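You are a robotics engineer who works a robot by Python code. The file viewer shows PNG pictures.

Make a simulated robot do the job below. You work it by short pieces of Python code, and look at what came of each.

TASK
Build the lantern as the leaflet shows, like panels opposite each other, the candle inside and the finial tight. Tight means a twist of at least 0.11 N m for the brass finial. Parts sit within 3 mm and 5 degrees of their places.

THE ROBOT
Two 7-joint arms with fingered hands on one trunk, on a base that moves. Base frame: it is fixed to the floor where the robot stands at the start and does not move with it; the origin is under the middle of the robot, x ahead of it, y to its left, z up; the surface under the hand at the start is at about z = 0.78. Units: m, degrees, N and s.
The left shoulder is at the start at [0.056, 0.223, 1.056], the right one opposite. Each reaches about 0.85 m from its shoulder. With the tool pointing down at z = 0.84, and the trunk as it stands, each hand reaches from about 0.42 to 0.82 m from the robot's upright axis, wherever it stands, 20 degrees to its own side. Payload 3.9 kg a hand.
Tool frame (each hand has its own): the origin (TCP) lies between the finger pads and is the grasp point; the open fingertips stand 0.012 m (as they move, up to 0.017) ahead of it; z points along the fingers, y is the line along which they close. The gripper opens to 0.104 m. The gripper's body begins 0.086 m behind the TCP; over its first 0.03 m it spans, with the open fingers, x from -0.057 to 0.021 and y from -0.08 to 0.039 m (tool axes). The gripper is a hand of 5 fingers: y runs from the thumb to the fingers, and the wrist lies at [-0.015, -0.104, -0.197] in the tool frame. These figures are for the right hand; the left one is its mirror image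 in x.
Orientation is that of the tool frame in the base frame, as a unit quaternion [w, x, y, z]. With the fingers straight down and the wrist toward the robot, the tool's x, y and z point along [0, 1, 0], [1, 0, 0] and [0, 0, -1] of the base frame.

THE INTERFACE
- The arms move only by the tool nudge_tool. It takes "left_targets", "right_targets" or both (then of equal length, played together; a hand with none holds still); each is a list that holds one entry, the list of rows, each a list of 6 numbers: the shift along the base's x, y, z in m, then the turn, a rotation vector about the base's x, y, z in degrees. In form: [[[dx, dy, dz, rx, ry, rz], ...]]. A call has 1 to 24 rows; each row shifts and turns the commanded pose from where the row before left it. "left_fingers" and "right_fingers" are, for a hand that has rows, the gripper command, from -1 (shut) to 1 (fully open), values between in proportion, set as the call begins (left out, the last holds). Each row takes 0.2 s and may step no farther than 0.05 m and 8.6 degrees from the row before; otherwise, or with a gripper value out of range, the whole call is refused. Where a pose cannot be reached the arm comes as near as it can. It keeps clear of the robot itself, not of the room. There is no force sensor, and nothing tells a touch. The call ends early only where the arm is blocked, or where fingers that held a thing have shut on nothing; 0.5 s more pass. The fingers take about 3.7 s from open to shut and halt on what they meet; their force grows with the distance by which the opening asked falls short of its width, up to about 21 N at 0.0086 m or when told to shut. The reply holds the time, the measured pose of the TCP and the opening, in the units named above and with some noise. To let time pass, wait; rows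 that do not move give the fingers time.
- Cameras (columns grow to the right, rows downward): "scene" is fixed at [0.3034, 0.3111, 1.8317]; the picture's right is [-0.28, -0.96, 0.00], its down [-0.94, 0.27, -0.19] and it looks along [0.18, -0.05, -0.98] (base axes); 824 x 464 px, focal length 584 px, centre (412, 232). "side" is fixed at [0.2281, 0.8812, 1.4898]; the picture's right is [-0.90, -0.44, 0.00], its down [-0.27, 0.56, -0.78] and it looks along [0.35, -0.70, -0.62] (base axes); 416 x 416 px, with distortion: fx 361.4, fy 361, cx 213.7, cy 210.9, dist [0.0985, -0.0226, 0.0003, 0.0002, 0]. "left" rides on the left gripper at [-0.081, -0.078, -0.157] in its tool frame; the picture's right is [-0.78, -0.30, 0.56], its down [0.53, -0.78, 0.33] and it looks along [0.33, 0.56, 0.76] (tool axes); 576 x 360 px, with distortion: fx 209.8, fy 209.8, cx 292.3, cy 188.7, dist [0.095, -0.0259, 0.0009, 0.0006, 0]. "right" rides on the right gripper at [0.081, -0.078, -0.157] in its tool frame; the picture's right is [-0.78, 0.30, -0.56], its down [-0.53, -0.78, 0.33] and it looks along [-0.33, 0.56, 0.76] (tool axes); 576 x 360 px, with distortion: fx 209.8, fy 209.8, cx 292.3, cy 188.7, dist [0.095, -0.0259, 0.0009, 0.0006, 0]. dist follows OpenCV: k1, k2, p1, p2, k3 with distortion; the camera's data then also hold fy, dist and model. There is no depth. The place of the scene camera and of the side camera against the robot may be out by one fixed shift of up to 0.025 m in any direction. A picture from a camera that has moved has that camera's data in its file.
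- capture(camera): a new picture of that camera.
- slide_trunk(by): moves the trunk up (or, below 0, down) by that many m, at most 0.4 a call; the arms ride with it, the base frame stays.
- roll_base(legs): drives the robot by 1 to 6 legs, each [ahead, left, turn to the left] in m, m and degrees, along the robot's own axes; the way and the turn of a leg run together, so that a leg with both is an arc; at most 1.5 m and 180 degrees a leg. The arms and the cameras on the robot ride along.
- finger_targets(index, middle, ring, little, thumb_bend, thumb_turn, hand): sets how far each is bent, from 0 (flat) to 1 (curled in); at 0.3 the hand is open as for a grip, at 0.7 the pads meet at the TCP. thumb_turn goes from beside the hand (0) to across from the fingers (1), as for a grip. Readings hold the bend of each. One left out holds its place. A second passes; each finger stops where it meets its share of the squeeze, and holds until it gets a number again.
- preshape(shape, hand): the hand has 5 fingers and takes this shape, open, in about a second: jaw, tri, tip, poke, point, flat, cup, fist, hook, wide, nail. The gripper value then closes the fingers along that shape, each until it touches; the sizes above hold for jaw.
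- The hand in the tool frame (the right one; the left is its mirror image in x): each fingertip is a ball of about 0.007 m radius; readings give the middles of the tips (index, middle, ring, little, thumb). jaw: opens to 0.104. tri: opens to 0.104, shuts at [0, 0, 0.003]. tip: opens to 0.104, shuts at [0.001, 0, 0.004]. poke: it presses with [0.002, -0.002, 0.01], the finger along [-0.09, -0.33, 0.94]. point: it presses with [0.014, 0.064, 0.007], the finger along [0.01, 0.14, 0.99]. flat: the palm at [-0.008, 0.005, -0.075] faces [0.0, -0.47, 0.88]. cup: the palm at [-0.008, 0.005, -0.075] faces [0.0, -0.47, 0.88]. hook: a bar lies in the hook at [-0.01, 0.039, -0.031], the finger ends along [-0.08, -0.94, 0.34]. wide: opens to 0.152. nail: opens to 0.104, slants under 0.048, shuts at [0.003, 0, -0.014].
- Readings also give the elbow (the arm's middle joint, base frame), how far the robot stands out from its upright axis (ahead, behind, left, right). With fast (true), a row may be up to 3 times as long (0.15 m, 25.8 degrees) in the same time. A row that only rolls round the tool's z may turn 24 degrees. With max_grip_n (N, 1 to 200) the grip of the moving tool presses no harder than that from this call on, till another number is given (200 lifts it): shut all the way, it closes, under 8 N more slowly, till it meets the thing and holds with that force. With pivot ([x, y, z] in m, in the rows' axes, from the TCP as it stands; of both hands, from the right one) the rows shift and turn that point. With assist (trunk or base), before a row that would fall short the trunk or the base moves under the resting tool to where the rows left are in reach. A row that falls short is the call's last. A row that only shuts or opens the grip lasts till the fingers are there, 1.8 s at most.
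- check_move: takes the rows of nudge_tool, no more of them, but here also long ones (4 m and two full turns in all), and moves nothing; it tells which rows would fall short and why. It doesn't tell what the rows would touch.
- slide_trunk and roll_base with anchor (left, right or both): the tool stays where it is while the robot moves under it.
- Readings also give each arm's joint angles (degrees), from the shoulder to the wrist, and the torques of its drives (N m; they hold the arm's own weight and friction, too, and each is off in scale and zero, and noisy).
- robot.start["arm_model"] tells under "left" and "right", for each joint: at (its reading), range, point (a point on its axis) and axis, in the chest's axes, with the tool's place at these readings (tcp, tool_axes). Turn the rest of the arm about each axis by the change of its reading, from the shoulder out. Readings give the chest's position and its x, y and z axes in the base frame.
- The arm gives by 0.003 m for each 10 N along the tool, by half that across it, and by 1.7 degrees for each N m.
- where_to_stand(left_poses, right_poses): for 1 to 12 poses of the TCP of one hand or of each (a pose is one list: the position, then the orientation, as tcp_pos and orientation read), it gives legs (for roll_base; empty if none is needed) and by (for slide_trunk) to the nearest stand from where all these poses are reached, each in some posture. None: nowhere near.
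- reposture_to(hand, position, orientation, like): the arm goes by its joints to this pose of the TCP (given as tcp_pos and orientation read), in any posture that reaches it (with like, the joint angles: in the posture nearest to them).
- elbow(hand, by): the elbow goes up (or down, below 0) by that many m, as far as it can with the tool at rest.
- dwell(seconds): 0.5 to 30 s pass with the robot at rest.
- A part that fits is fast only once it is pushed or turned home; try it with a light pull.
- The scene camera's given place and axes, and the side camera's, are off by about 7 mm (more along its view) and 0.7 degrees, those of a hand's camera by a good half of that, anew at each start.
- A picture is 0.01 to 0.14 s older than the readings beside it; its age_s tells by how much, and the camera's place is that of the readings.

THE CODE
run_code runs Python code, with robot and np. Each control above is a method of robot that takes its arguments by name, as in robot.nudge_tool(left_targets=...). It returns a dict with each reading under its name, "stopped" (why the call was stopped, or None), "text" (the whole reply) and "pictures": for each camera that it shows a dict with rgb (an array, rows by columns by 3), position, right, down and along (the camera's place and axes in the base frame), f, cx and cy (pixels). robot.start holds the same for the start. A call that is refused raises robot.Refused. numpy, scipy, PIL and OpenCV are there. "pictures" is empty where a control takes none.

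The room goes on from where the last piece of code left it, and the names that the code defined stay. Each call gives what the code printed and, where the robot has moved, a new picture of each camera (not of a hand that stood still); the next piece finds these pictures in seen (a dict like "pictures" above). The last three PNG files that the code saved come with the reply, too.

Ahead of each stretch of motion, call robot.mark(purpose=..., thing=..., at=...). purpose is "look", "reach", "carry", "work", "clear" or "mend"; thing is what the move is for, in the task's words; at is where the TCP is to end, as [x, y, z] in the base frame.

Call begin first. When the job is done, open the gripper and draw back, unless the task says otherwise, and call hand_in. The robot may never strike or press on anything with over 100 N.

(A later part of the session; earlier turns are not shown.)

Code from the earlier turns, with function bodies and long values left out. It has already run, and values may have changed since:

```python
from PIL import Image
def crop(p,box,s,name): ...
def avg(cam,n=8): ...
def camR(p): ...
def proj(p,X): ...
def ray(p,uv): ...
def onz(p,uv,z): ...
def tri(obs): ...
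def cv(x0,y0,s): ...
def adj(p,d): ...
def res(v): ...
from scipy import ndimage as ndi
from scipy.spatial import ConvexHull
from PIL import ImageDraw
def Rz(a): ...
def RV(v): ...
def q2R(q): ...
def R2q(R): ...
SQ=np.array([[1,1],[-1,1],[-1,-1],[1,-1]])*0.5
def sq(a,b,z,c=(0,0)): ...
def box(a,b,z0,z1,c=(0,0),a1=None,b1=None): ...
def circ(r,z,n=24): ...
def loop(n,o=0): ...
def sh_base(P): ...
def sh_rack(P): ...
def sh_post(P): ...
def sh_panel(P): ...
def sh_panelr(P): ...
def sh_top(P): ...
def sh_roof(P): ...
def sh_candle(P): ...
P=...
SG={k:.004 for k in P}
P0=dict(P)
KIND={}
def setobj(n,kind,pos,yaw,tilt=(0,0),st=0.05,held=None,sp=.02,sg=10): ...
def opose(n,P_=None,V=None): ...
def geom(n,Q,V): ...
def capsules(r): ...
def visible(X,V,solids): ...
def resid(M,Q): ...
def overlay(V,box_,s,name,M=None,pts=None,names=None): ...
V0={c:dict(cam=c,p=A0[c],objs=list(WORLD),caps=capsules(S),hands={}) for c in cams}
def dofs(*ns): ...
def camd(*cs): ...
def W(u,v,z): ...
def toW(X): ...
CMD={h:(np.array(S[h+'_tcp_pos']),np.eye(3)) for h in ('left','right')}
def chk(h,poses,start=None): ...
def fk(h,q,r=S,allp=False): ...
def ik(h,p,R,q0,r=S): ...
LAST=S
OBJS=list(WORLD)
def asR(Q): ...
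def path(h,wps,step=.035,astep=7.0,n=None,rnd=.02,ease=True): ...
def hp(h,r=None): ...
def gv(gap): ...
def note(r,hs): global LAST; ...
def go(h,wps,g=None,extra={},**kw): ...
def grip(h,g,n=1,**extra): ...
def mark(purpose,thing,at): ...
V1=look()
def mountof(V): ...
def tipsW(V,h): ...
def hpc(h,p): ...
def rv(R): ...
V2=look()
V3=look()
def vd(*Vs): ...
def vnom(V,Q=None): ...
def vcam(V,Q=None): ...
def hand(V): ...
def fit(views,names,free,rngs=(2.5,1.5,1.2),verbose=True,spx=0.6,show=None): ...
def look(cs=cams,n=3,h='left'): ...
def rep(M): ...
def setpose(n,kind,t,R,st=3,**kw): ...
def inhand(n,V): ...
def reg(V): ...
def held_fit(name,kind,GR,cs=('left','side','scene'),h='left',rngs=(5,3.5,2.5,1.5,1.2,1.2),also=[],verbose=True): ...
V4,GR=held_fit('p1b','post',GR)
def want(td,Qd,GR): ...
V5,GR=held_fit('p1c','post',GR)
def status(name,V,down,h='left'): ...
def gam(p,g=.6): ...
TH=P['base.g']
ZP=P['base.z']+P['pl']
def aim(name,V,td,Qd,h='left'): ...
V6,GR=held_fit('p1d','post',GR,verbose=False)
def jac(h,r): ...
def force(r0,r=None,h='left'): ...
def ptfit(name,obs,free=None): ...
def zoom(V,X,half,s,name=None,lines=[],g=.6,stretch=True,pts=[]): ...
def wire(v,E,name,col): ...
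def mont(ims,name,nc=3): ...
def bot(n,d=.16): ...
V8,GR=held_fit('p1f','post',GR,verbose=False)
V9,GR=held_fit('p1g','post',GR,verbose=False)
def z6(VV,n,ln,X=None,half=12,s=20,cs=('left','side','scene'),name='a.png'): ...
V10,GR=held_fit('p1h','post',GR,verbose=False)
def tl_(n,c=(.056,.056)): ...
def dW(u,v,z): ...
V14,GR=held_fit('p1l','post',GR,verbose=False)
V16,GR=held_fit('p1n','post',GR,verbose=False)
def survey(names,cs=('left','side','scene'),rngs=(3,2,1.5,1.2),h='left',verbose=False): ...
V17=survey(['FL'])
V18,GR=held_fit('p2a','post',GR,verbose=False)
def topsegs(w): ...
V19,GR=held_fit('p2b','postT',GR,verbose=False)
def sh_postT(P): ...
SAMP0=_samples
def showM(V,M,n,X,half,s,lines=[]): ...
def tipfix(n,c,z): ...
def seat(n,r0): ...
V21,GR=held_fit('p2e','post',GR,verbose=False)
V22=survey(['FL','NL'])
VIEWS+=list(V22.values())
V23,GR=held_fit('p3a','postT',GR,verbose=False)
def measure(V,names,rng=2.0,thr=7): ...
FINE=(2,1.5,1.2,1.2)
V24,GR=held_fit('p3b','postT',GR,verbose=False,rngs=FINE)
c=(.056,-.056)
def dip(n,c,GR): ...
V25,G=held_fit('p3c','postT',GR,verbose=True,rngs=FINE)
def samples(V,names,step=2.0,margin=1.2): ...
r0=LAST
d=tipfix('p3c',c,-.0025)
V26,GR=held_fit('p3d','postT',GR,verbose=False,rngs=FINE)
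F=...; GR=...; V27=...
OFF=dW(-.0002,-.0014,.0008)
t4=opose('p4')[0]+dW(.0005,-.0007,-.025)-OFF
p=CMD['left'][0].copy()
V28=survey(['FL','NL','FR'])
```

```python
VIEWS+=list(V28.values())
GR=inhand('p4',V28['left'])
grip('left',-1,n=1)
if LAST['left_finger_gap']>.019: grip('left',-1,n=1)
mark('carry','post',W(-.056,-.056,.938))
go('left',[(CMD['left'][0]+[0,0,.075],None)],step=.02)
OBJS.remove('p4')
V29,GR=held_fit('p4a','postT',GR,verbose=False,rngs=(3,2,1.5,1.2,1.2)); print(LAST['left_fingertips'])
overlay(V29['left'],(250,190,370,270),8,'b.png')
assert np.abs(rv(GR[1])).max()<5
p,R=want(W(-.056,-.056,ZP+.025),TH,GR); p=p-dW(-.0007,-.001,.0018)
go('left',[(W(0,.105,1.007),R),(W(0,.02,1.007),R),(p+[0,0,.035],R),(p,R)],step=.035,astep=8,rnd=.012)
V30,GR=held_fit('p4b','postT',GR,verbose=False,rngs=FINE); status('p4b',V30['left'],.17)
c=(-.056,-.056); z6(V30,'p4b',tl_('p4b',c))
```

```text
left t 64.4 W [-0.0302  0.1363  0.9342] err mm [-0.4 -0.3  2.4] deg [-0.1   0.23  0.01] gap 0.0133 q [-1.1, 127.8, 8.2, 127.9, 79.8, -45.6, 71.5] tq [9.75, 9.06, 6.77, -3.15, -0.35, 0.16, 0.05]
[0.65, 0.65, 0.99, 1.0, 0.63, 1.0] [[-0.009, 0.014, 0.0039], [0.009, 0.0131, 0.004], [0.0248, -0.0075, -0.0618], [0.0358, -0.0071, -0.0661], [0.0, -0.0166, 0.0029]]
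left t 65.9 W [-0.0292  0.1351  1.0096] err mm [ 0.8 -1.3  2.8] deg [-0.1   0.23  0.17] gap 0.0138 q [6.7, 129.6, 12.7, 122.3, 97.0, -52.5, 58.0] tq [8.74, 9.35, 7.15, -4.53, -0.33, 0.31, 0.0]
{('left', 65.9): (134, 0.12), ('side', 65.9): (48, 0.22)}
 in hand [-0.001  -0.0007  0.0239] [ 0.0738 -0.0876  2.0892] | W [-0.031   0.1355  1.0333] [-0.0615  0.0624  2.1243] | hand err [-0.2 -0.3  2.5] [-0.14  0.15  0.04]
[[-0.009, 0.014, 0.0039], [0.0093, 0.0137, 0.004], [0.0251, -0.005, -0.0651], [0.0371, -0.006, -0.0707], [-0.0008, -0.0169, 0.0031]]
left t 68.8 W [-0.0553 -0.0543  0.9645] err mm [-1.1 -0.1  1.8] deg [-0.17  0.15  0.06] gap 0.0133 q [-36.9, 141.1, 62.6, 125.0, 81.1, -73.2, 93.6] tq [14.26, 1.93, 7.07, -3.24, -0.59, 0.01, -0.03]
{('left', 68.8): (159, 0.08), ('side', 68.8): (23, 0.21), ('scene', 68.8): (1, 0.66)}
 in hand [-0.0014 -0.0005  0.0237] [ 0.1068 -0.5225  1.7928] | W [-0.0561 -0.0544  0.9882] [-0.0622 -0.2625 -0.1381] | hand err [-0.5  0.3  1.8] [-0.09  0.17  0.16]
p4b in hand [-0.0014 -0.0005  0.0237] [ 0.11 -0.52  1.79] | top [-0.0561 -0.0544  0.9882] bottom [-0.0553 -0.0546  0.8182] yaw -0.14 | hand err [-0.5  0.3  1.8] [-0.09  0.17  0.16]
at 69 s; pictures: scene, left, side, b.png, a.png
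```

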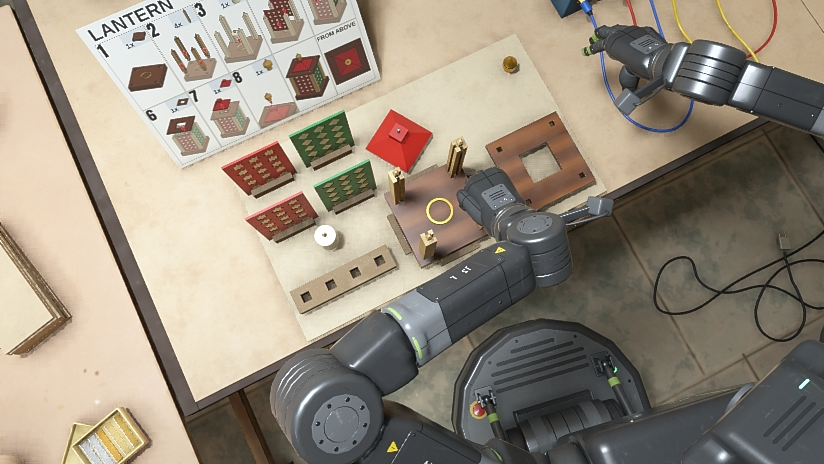

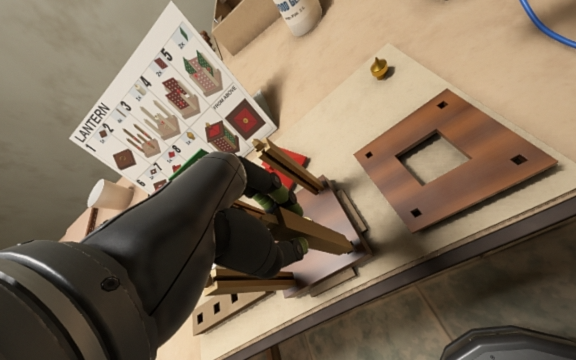

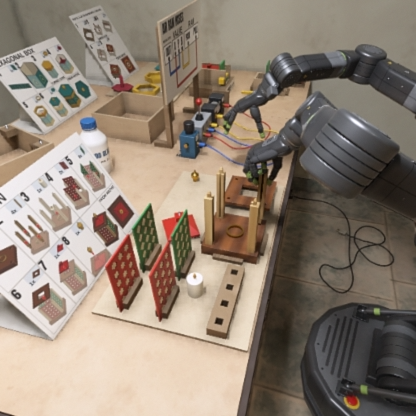

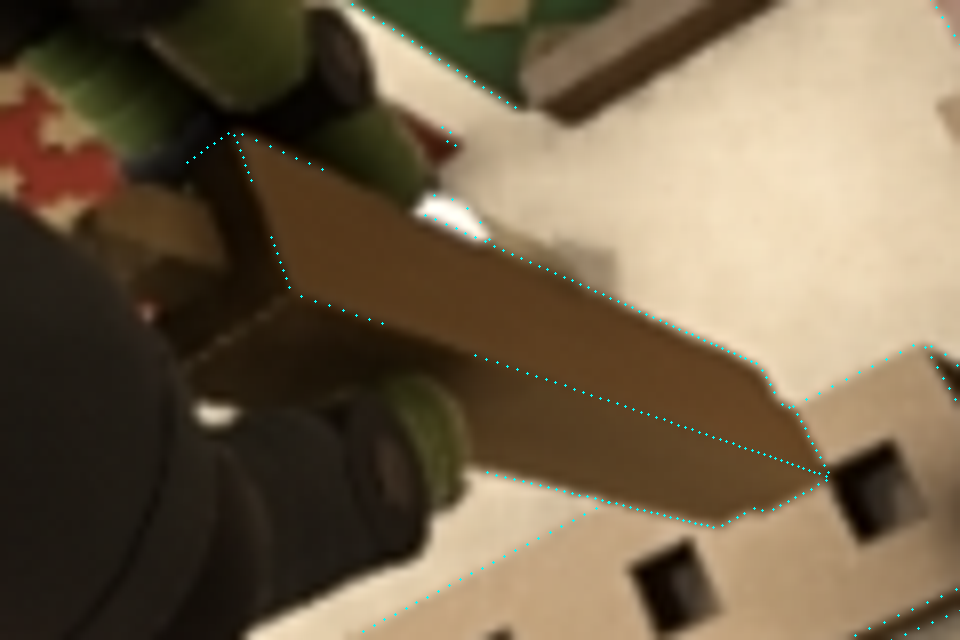

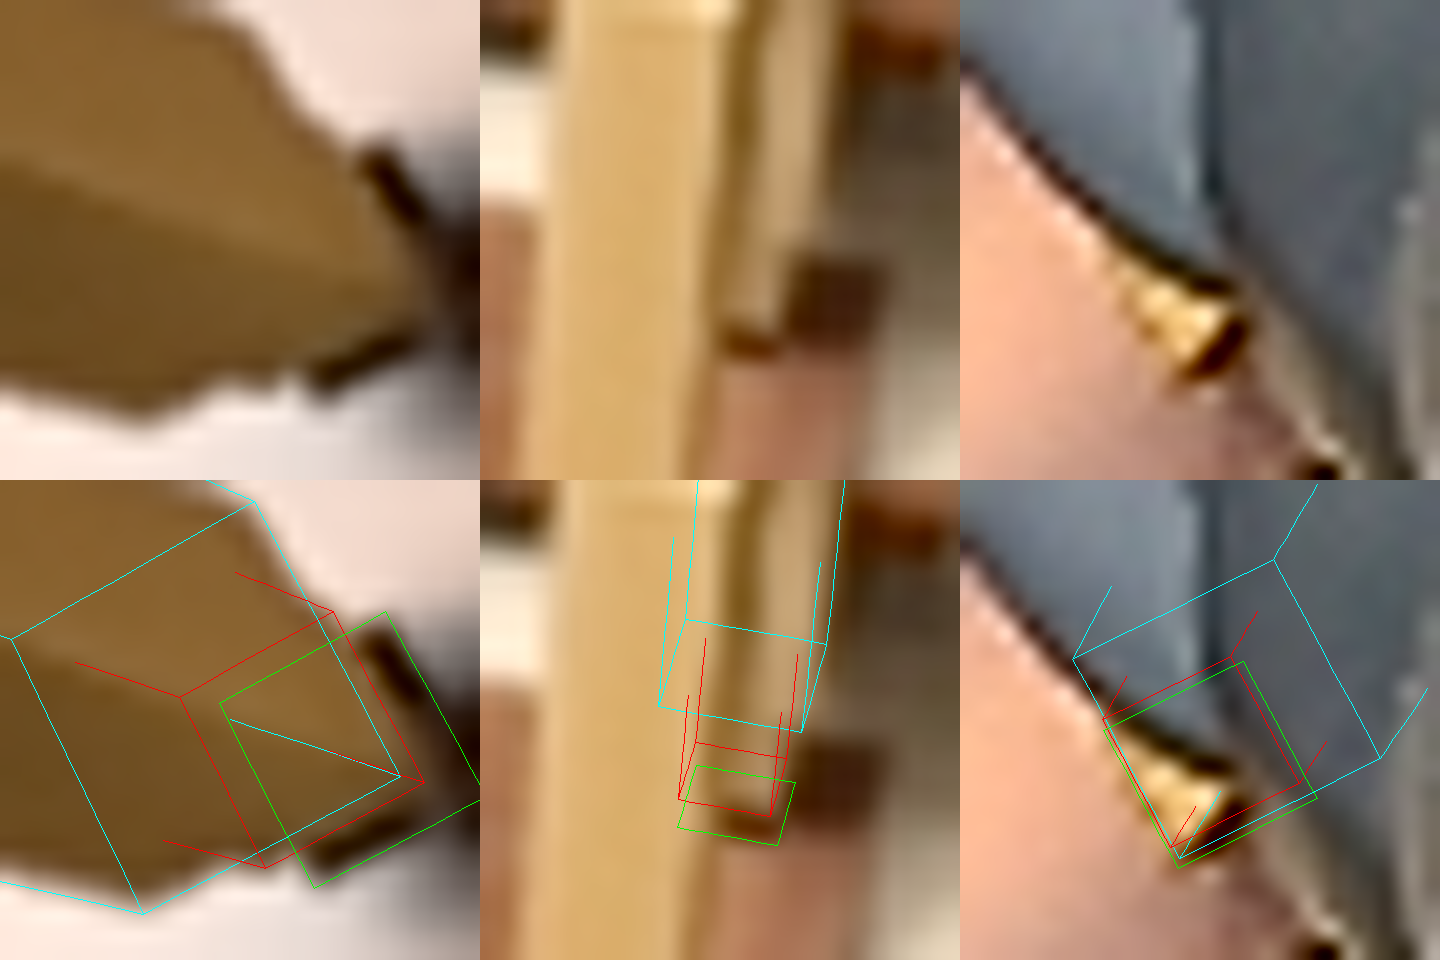

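```python
V31,GR,r0,F=dip('p4b',c,GR)
if F[2]>-2 and P['tmp.z']<ZP+.0194:
    F=seat('tmp',r0)
    V32,GR=held_fit('p4e','post',GR,verbose=False,rngs=FINE); status('p4e',V32['left'],.15)
```

```text
left t 69.5 W [-0.0541 -0.0555  0.9634] err mm [ 0.6 -0.1  3.1] deg [-0.17  0.15  0.15] gap 0.0133 q [-37.2, 141.5, 62.4, 125.0, 80.7, -73.0, 94.1] tq [14.24, 2.75, 7.09, -3.26, -0.64, 0.0, 0.09]
{('left', 69.5): (160, 0.08), ('side', 69.5): (24, 0.3), ('scene', 69.5): (1, 0.48)}
 in hand [-0.0013 -0.0004  0.0234] [ 0.0779 -0.5049  1.8317] | W [-0.0555 -0.0559  0.9854] [-0.052  -0.2089 -0.0733] | hand err [ 0.4 -0.3  1.6] [-0.05  0.21  0.18]
tmp in hand [-0.0013 -0.0004  0.0234] [ 0.08 -0.5   1.83] | top [-0.0555 -0.0559  0.9854] bottom [-0.0549 -0.0561  0.8154] yaw -0.07 | hand err [ 0.4 -0.3  1.6] [-0.05  0.21  0.18]
left t 69.9 W [-0.0566 -0.0554  0.9613] err mm [-0.9 -0.4  1. ] deg [-0.1   0.24 -0.02] gap 0.0133 q [-37.2, 141.5, 62.4, 125.2, 80.7, -73.0, 94.4] tq [15.19, 2.79, 7.35, -3.0, -0.61, -0.12, 0.09]
{('left', 69.9): (158, 0.07), ('side', 69.9): (24, 0.29), ('scene', 69.9): (1, 0.42)}
 in hand [-0.0011 -0.0003  0.0232] [ 0.0628 -0.4541  1.7834] | W [-0.0564 -0.0557  0.9846] [-0.1058 -0.1764 -0.1654] | hand err [ 0.2 -0.3  1. ] [-0.09  0.19  0.14]
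tmp in hand [-0.0011 -0.0003  0.0232] [ 0.06 -0.45  1.78] | top [-0.0564 -0.0557  0.9846] bottom [-0.0559 -0.056   0.8146] yaw -0.17 | hand err [ 0.2 -0.3  1. ] [-0.09  0.19  0.14]
left t 70.9 W [-0.0564 -0.0562  0.9573] err mm [-0.5 -1.2  0.4] deg [-0.1   0.24 -0.02] gap 0.0133 q [-37.5, 141.5, 62.0, 125.6, 80.0, -72.8, 94.9] tq [15.16, 1.87, 6.94, -2.83, -0.59, -0.06, 0.05]
 force [ 0.3  1.6 -0.5] torque [-0.34  0.04 -0.23]
{('left', 70.9): (156, 0.07), ('side', 70.9): (25, 0.36), ('scene', 70.9): (1, 0.69)}
 in hand [-0.0012 -0.0002  0.0231] [-0.0213 -0.6597  1.668 ] | W [-0.0569 -0.0554  0.9807] [-0.1376 -0.3395 -0.2735] | hand err [-0.2 -0.1  0.6] [-0.03  0.23  0.15]
tmp in hand [-0.0012 -0.0002  0.0231] [-0.02 -0.66  1.67] | top [-0.0569 -0.0554  0.9807] bottom [-0.0559 -0.0558  0.8107] yaw -0.27 | hand err [-0.2 -0.1  0.6] [-0.03  0.23  0.15]
left t 72.4 W [-0.056  -0.0566  0.9386] err mm [-0.  -1.5  1. ] deg [-0.16 -0.01  0.15] gap 0.0143 q [-39.2, 142.1, 60.4, 126.6, 76.9, -71.6, 97.5] tq [13.99, 1.76, 6.63, -2.5, -0.31, -0.04, -0.09]
 force [ 0.2  1.9 -2. ] torque [-0.32  0.21 -0.35]
{('left', 72.4): (90, 0.08), ('side', 72.4): (17, 0.42), ('scene', 72.4): (3, 0.62)}
 in hand [-0.0011  0.0001  0.0236] [ 0.09   -0.6102  0.7383] | W [-0.0571 -0.0558  0.9629] [-0.0458 -0.4386 -1.1819] | hand err [-0.4 -0.8  1.6] [-0.05  0.09  0.17]
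p4e in hand [-0.0011  0.0001  0.0236] [ 0.09 -0.61  0.74] | top [-0.0571 -0.0558  0.9629] bottom [-0.056  -0.0559  0.8129] yaw -1.18 | hand err [-0.4 -0.8  1.6] [-0.05  0.09  0.17]
at 72 s; pictures: scene, left, side, a.png
```

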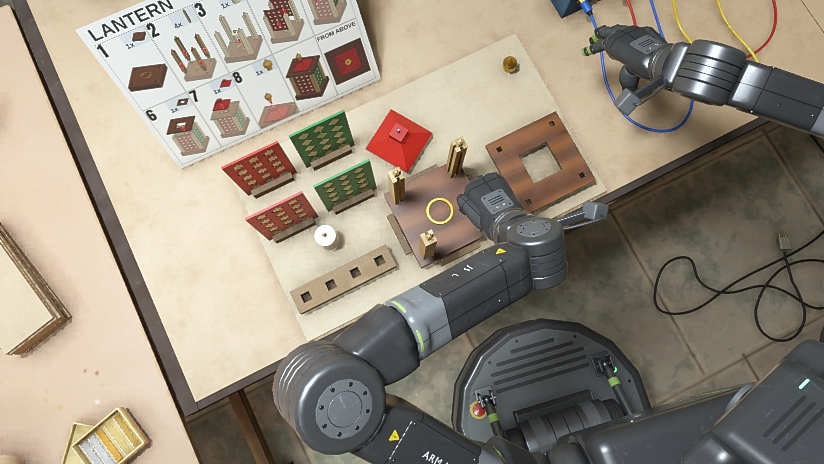

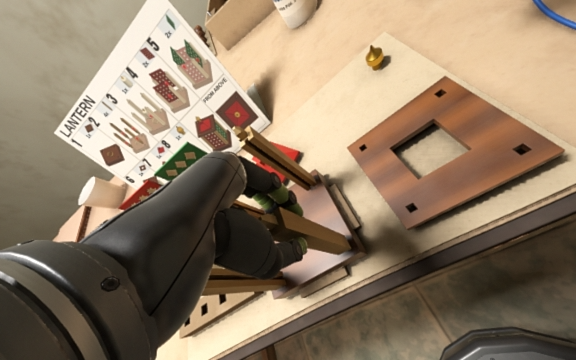

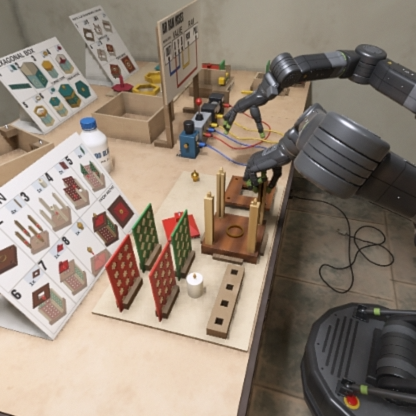

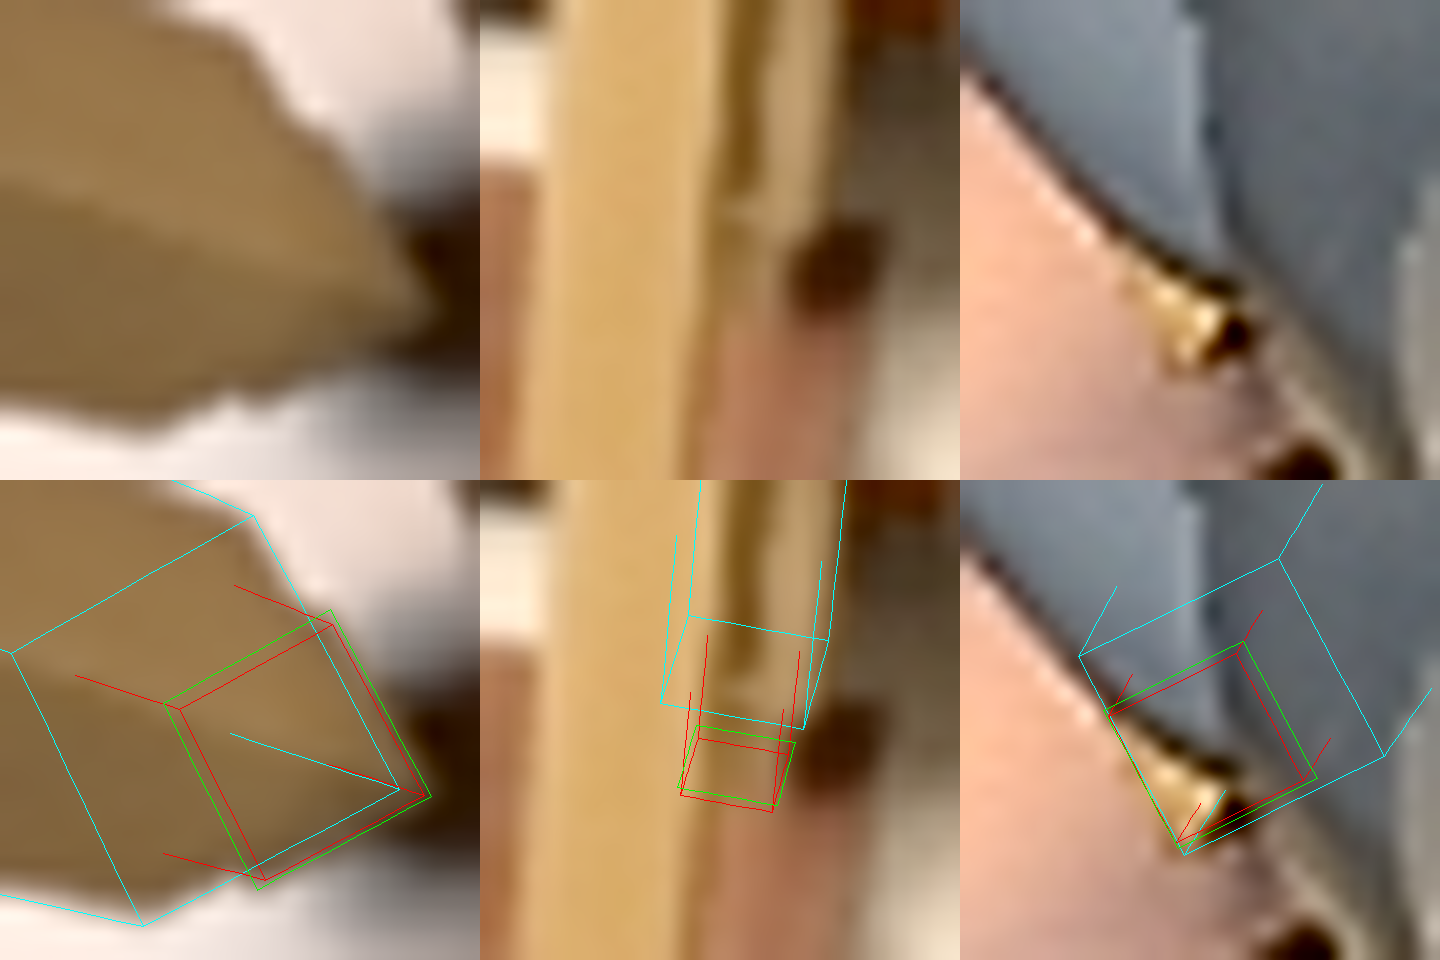

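```python
def gridH(VV,cam,plane,val,half=45,s=10,cen=(0,0,.07)):
    p,R=hand(VV['left']); Ls=[]
    if plane=='Y':
        for x in np.arange(-.12,.081,.02): Ls.append((p+R@[x,val,-.02],p+R@[x,val,.2],'red' if abs(x)<1e-6 else 'cyan'))
        for z in np.arange(-.02,.201,.02): Ls.append((p+R@[-.12,val,z],p+R@[.08,val,z],'red' if abs(z)<1e-6 or abs(z-.1)<1e-6 else 'cyan'))
    else:
        for x in np.arange(-.12,.081,.02): Ls.append((p+R@[x,-.12,val],p+R@[x,.08,val],'red' if abs(x)<1e-6 else 'cyan'))
        for y in np.arange(-.12,.081,.02): Ls.append((p+R@[-.12,y,val],p+R@[.08,y,val],'red' if abs(y)<1e-6 else 'cyan'))
    return zoom(VV[cam],p+R@np.array(cen),half,s,lines=Ls,g=.7)
mont([gridH(V2,'side','Y',.009,55,7,(-.02,0,.08)),gridH(V28,'scene','Z',.035,55,7,(-.02,0,.08))],'a.png')
mont([gridH(V28,'scene','Z',.12,70,6,(-.04,-.03,.12)),gridH(V24,'scene','Z',.16,70,6,(-.04,-.03,.12))],'b.png')
cd=opose('candle')[0]; print(toW(cd))
for y in (30,45,60,75):
    chk('left',[(CMD['left'][0]+[0,0,.065],TH),(np.r_[cd[:2],1.0],TH+y),(np.r_[cd[:2],.82],TH+y)])
```

```text
[0.0493 0.2021 0.8329]
every row is in reach
left fingertips at the last pose, as now bent (base frame): [[0.529, 0.41, 0.818], [0.518, 0.423, 0.818], [0.494, 0.424, 0.887], [0.485, 0.432, 0.893], [0.501, 0.397, 0.819]]
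every row is in reach
left fingertips at the last pose, as now bent (base frame): [[0.528, 0.414, 0.818], [0.514, 0.424, 0.818], [0.491, 0.418, 0.887], [0.48, 0.424, 0.893], [0.504, 0.394, 0.819]]
every row is in reach
left fingertips at the last pose, as now bent (base frame): [[0.526, 0.417, 0.818], [0.51, 0.423, 0.818], [0.489, 0.412, 0.887], [0.477, 0.414, 0.893], [0.508, 0.392, 0.819]]
every row is in reach
left fingertips at the last pose, as now bent (base frame): [[0.523, 0.42, 0.818], [0.506, 0.421, 0.818], [0.489, 0.406, 0.887], [0.476, 0.404, 0.893], [0.513, 0.391, 0.819]]
at 72 s; pictures: scene, side, a.png, b.png
```

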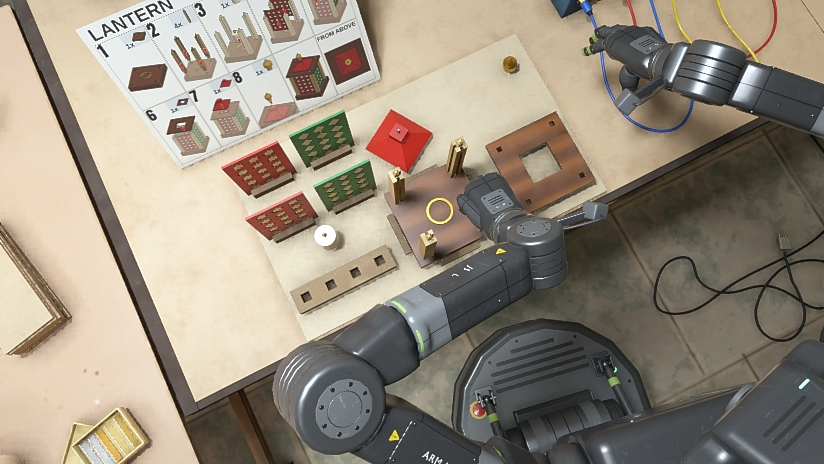

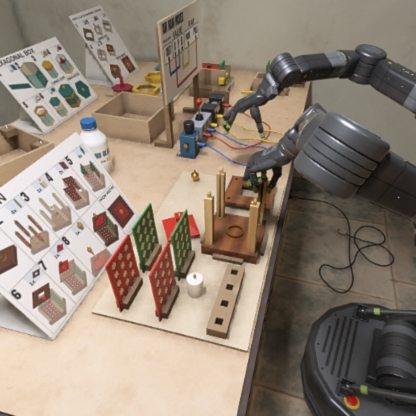

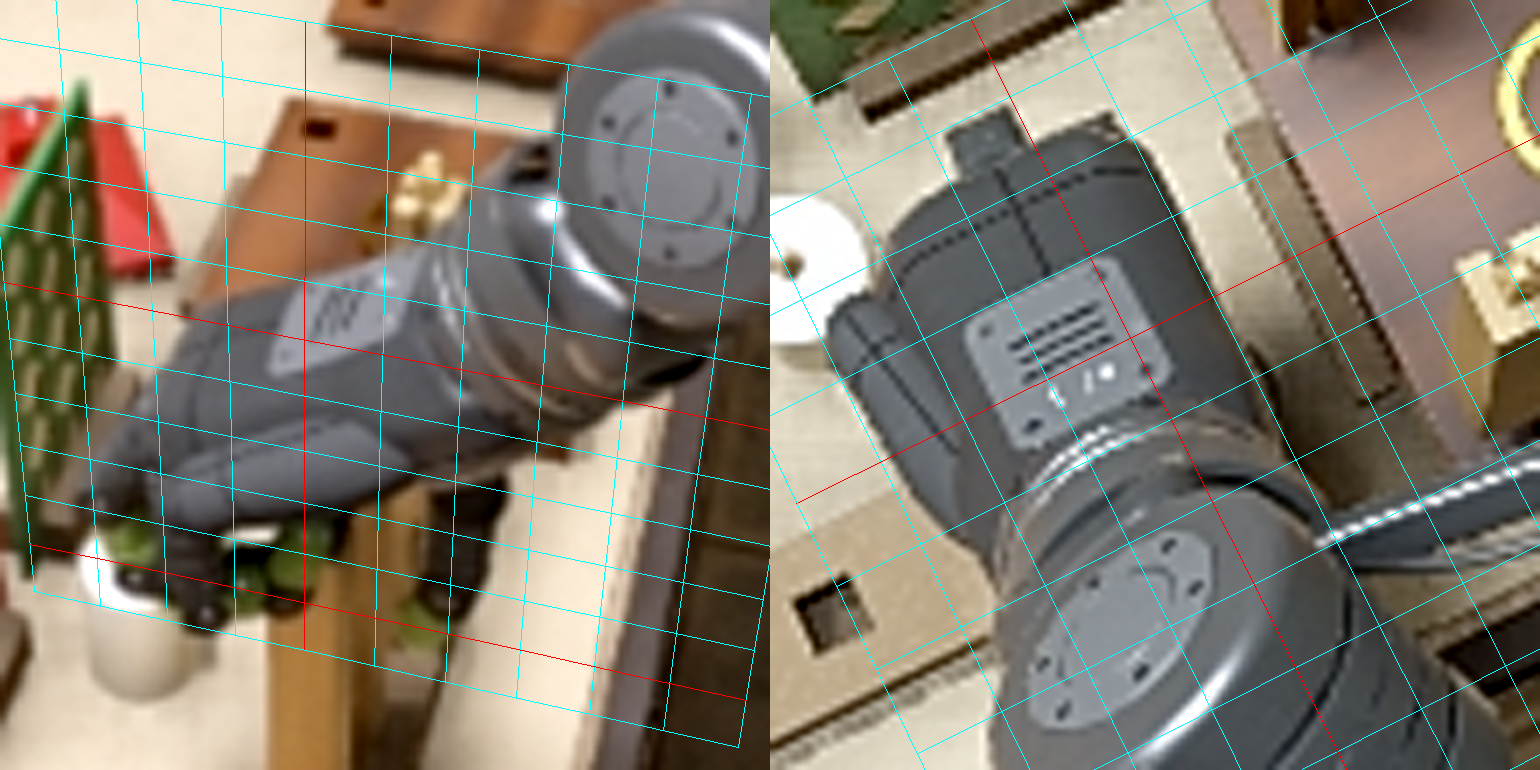

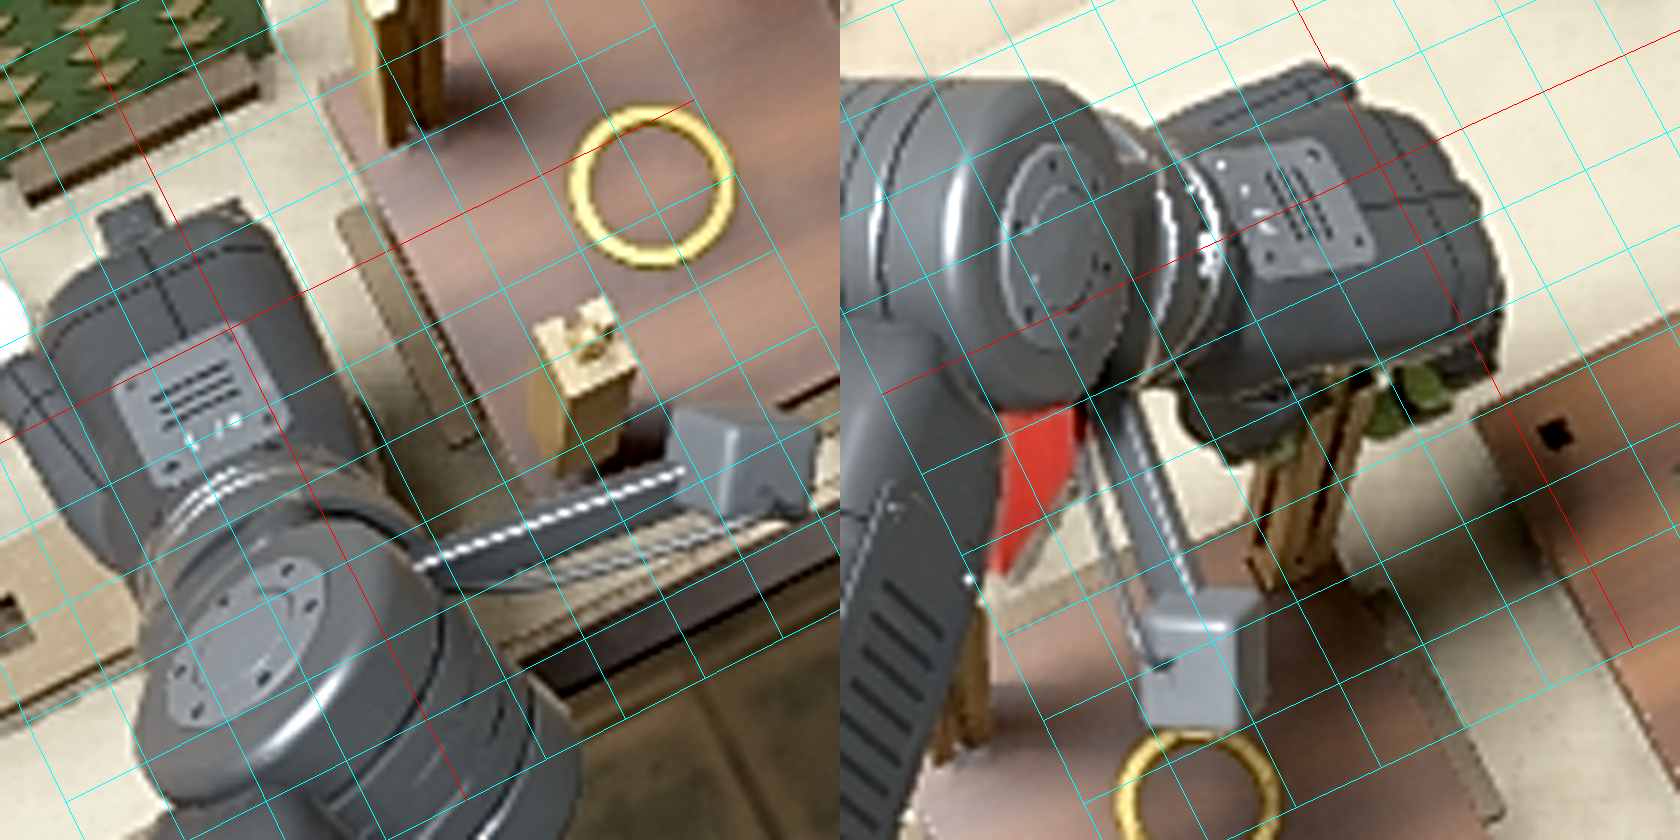

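```python
ALLV=[V1,V2,V3,V4,V5,V6,V8,V9,V10,V14,V16,V17,V18,V19,V21,V22,V23,V24,V27,V28,V29,V30,V32,V0]
st=.0025; gx,gy,gz=np.arange(-.15,.08,st),np.arange(-.13,.085,st),np.arange(-.02,.215,st)
G3=np.stack(np.meshgrid(gx,gy,gz,indexing='ij'),-1).reshape(-1,3); votes=np.zeros(len(G3))
def bgmask(V):
    a=V['p']['rgb'].astype(int); R_,G_,B_=a[...,0],a[...,1],a[...,2]
    m=((R_-B_>22)&(R_>G_+4))|(a.min(2)>185)|((G_>R_+25)&(G_>B_+25)&(R_<75)&(R_<G_*.62))
    return ndi.binary_opening(m,np.ones((3,3)))
for VV in ALLV:
    for h in ('left','right'):
        if h=='right' and VV not in (V0,V1) if False else (h=='right' and not (VV is V0 or VV is V1)): continue
        p,R=hand(VV[h]); X=(G3*([1,1,1] if h=='left' else [1,-1,1]))@R.T+p
        for c_ in ('scene','side'):
            m=bgmask(VV[c_]); u=proj(vcam(VV[c_]),X).astype(int); ok=(u[:,0]>=0)&(u[:,0]<m.shape[1])&(u[:,1]>=0)&(u[:,1]<m.shape[0])
            votes[ok]+=m[u[ok,1],u[ok,0]]*(1 if h=='left' else 2)
occ=(votes<2).reshape(len(gx),len(gy),len(gz)); occ=ndi.binary_opening(occ,iterations=1); HV=G3[(occ&~ndi.binary_erosion(occ)).ravel()]; print(len(HV))
ims=[]
for z in (0,.02,.04,.06,.08,.1,.115,.13,.145,.16):
    k=np.argmin(abs(gz-z)); sl=occ[:,:,k]; I=np.argwhere(sl); print(z,gx[I[:,0]].min().round(3),gx[I[:,0]].max().round(3),gy[I[:,1]].min().round(3),gy[I[:,1]].max().round(3))
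    im=Image.fromarray((sl[::-1,::-1]*200+30).astype(np.uint8)).resize((len(gy)*3,len(gx)*3),0).convert('RGB'); d=ImageDraw.Draw(im)
    x0=(gy[-1]/st+.5)*3; y0=(gx[-1]/st+.5)*3; d.line([x0,0,x0,300],fill='red'); d.line([0,y0,300,y0],fill='red'); d.text((3,3),str(z)); ims.append(im)
mont(ims,'a.png',5)
```

```text
7628
Traceback (most recent call last):
  File "code48", line 19, in <module>
    k=np.argmin(abs(gz-z)); sl=occ[:,:,k]; I=np.argwhere(sl); print(z,gx[I[:,0]].min().round(3),gx[I[:,0]].max().round(3),gy[I[:,1]].min().round(3),gy[I[:,1]].max().round(3))
                                                                      ~~~~~~~~~~~~~~^^
ValueError: zero-size array to reduction operation minimum which has no identity
at 72 s; pictures: none, as the robot has not moved
```

```python
ims=[]
for z in (.02,.04,.06,.08,.1,.115,.13,.145,.16,.18):
    k=np.argmin(abs(gz-z)); sl=occ[:,:,k]; I=np.argwhere(sl)
    if len(I): print(z,gx[I[:,0]].min().round(3),gx[I[:,0]].max().round(3),gy[I[:,1]].min().round(3),gy[I[:,1]].max().round(3))
    im=Image.fromarray((sl[::-1,::-1]*200+30).astype(np.uint8)).resize((len(gy)*3,len(gx)*3),0).convert('RGB'); d=ImageDraw.Draw(im)
    x0=(gy[-1]/st+.5)*3; y0=(gx[-1]/st+.5)*3; d.line([x0,0,x0,300],fill='red'); d.line([0,y0,300,y0],fill='red'); d.text((3,3),str(z)); ims.append(im)
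mont(ims,'a.png',5)
sph=np.array([[np.cos(a)*np.cos(b),np.sin(a)*np.cos(b),np.sin(b)] for a in np.arange(12)*np.pi/6 for b in (-1.2,-.6,0,.6)])
def caps(ch):
    return np.concatenate([np.array(a[:3])*(1-t)+np.array(b[:3])*t+sph*(a[3]*(1-t)+b[3]*t) for a,b in zip(ch[:-1],ch[1:]) for t in np.linspace(0,1,7)])
FING=np.r_[caps([(.033,.011,.06,.009),(.056,.011,.025,.009),(.035,.009,-.004,.007)]),caps([(.03,-.012,.06,.01),(.044,-.010,.022,.009),(.035,-.008,-.004,.007)]),caps([(-.04,-.004,.07,.017),(-.045,0,.025,.012),(-.035,0,-.003,.009)]),caps([(.028,.03,.055,.009),(.02,.028,.022,.009),(-.005,.026,.035,.008)]),caps([(.022,.048,.055,.01),(.012,.043,.028,.009),(-.008,.037,.045,.008)])]
HPTS=np.r_[HV,FING]
def boxd(X,c,hs): return np.linalg.norm(np.maximum(np.abs(X-c)-hs,0),axis=1)+np.minimum((np.abs(X-c)-hs).max(1),0)
PB=[(np.r_[c,.8134+.075],np.array([.01,.01,.075])) for c in SQ*.112]+[(np.r_[c,.97],np.array([.004,.004,.009])) for c in SQ*.112]
NB=[(np.array([.1035,v,.859]),np.array([.0045,.05,.074])) for v in (.13,.25)]+[(np.array([.1,v,.795]),np.array([.014,.043,.012])) for v in (.13,.25)]
def clear(p,R,B,pts=None):
    X=(HPTS if pts is None else pts)@R.T+p; return np.array([boxd(X,c,h).min() for c,h in B])
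for roll in (0,4,8,12):
    print('roll',roll,'place',[(y,round(1000*min(clear([0,0,z],Rz(y)@RV([roll,0,0]),PB).min() for z in (.853,.87,.89,.92)),1)) for y in (0,5,10,15,20,25)])
    print('   pick',[(y,round(1000*clear([.0493,.202,.825],Rz(y)@RV([roll,0,0]),PB+NB).min(),1)) for y in (30,40,50,60,70,80)])
```

```text
0.04 -0.04 -0.035 -0.002 0.003
0.06 -0.042 0.04 -0.017 0.015
0.08 -0.007 0.035 -0.017 0.038
0.1 -0.037 0.018 -0.017 0.045
0.115 -0.055 -0.005 -0.015 0.04
0.13 -0.082 -0.022 -0.042 0.043
0.145 -0.095 -0.035 -0.087 0.045
0.16 -0.112 -0.045 -0.097 0.04
0.18 -0.142 -0.06 -0.085 0.055
roll 0 place [(0, np.float64(9.6)), (5, np.float64(11.2)), (10, np.float64(6.8)), (15, np.float64(2.9)), (20, np.float64(-1.0)), (25, np.float64(-1.3))]
   pick [(30, np.float64(-2.4)), (40, np.float64(0.7)), (50, np.float64(4.9)), (60, np.float64(10.0)), (70, np.float64(15.3)), (80, np.float64(19.8))]
roll 4 place [(0, np.float64(12.9)), (5, np.float64(8.2)), (10, np.float64(2.7)), (15, np.float64(-0.9)), (20, np.float64(-3.3)), (25, np.float64(-2.4))]
   pick [(30, np.float64(-3.2)), (40, np.float64(-0.3)), (50, np.float64(3.1)), (60, np.float64(8.7)), (70, np.float64(14.4)), (80, np.float64(18.8))]
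roll 8 place [(0, np.float64(10.7)), (5, np.float64(5.6)), (10, np.float64(0.6)), (15, np.float64(-2.7)), (20, np.float64(-2.9)), (25, np.float64(-2.2))]
   pick [(30, np.float64(-4.1)), (40, np.float64(-3.1)), (50, np.float64(2.7)), (60, np.float64(7.3)), (70, np.float64(10.7)), (80, np.float64(14.8))]
roll 12 place [(0, np.float64(7.8)), (5, np.float64(3.7)), (10, np.float64(-1.2)), (15, np.float64(-2.7)), (20, np.float64(-2.8)), (25, np.float64(0.1))]
   pick [(30, np.float64(-4.5)), (40, np.float64(-7.4)), (50, np.float64(1.7)), (60, np.float64(3.9)), (70, np.float64(7.0)), (80, np.float64(8.9))]
at 72 s; pictures: a.png
```

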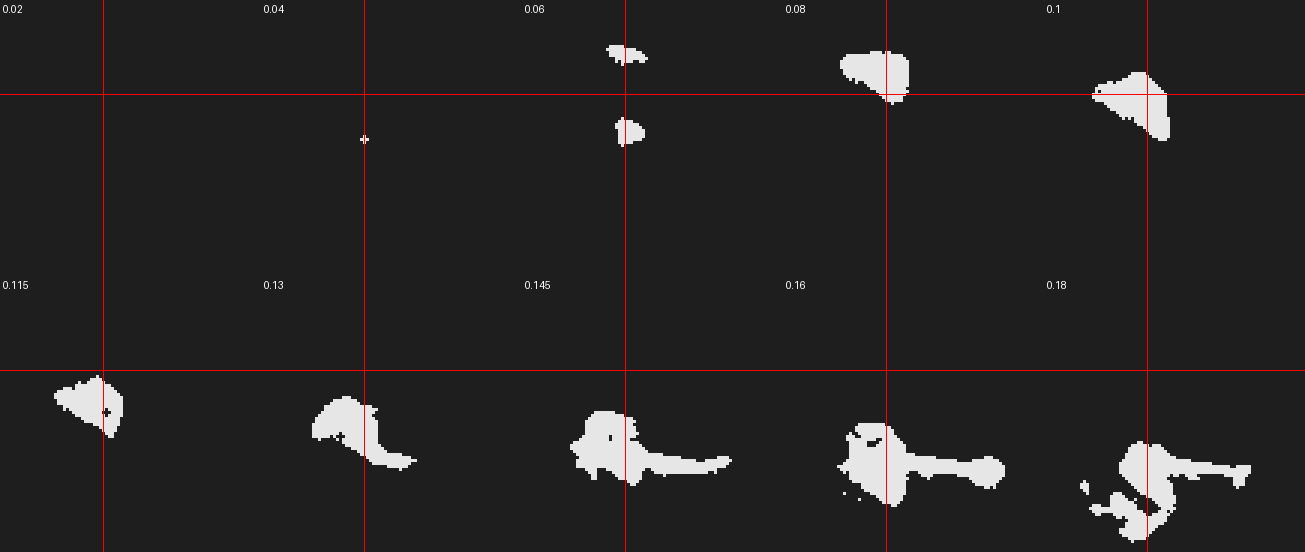

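```python
def bgmask(V):
    a=V['p']['rgb'].astype(int); R_,G_,B_=a[...,0],a[...,1],a[...,2]
    m=((R_-B_>22)&(R_>G_+4)&(R_>150))|((R_-B_>45)&(R_>G_+15)&(R_>95))|(a.min(2)>190)
    return ndi.binary_opening(m,np.ones((4,4)))
votes=np.zeros(len(G3))
for VV in ALLV:
    for h in ('left','right'):
        if h=='right' and not (VV is V0 or VV is V1): continue
        p,R=hand(VV[h]); X=(G3*([1,1,1] if h=='left' else [1,-1,1]))@R.T+p
        for c_ in ('scene','side'):
            m=bgmask(VV[c_]); u=proj(vcam(VV[c_]),X).astype(int); ok=(u[:,0]>=0)&(u[:,0]<m.shape[1])&(u[:,1]>=0)&(u[:,1]<m.shape[0])
            votes[ok]+=m[u[ok,1],u[ok,0]]*(1 if h=='left' else 2)
occ=(votes<2).reshape(len(gx),len(gy),len(gz)); occ=ndi.binary_opening(occ,iterations=1); HV=G3[(occ&~ndi.binary_erosion(occ)).ravel()]; HPTS=np.r_[HV,FING]
ims=[]
for z in (.02,.04,.06,.08,.1,.115,.13,.145,.16,.18):
    k=np.argmin(abs(gz-z)); sl=occ[:,:,k]; I=np.argwhere(sl)
    if len(I): print(z,gx[I[:,0]].min().round(3),gx[I[:,0]].max().round(3),gy[I[:,1]].min().round(3),gy[I[:,1]].max().round(3))
    im=Image.fromarray((sl[::-1,::-1]*200+30).astype(np.uint8)).resize((len(gy)*3,len(gx)*3),0).convert('RGB'); d=ImageDraw.Draw(im)
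    x0=(gy[-1]/st+.5)*3; y0=(gx[-1]/st+.5)*3; d.line([x0,0,x0,300],fill='red'); d.line([0,y0,300,y0],fill='red'); d.text((3,3),str(z)); ims.append(im)
mont(ims,'a.png',5)
ims=[]
for VV,h,c_ in ((V28,'left','scene'),(V24,'left','scene'),(V30,'left','scene'),(V1,'right','scene'),(V0,'right','scene'),(V1,'right','side')):
    p,R=hand(VV[h]); m=np.array([1,1,1] if h=='left' else [1,-1,1]); f=lambda x:p+R@(np.array(x)*m)
    Ls=[(f([-.0835,.015,.17]),f([-.086,-.087,.168]),'cyan'),(f([-.06,.015,.139]),f([-.086,-.087,.168]),'red'),(f([-.104,.015,.197]),f([-.032,.015,.101]),'yellow')]
    ims.append(zoom(VV[c_],f([-.07,-.03,.15]),60 if c_=='scene' else 30,4 if c_=='scene' else 8,lines=Ls))
mont(ims,'b.png')
```

```text
0.04 -0.042 0.045 -0.015 0.048
0.06 -0.042 0.043 -0.02 0.055
0.08 -0.045 0.038 -0.022 0.055
0.1 -0.065 0.02 -0.025 0.05
0.115 -0.085 0.0 -0.022 0.045
0.13 -0.117 -0.01 -0.052 0.048
0.145 -0.122 -0.032 -0.09 0.053
0.16 -0.15 -0.042 -0.097 0.055
0.18 -0.15 -0.06 -0.085 0.058
at 72 s; pictures: a.png, b.png
```

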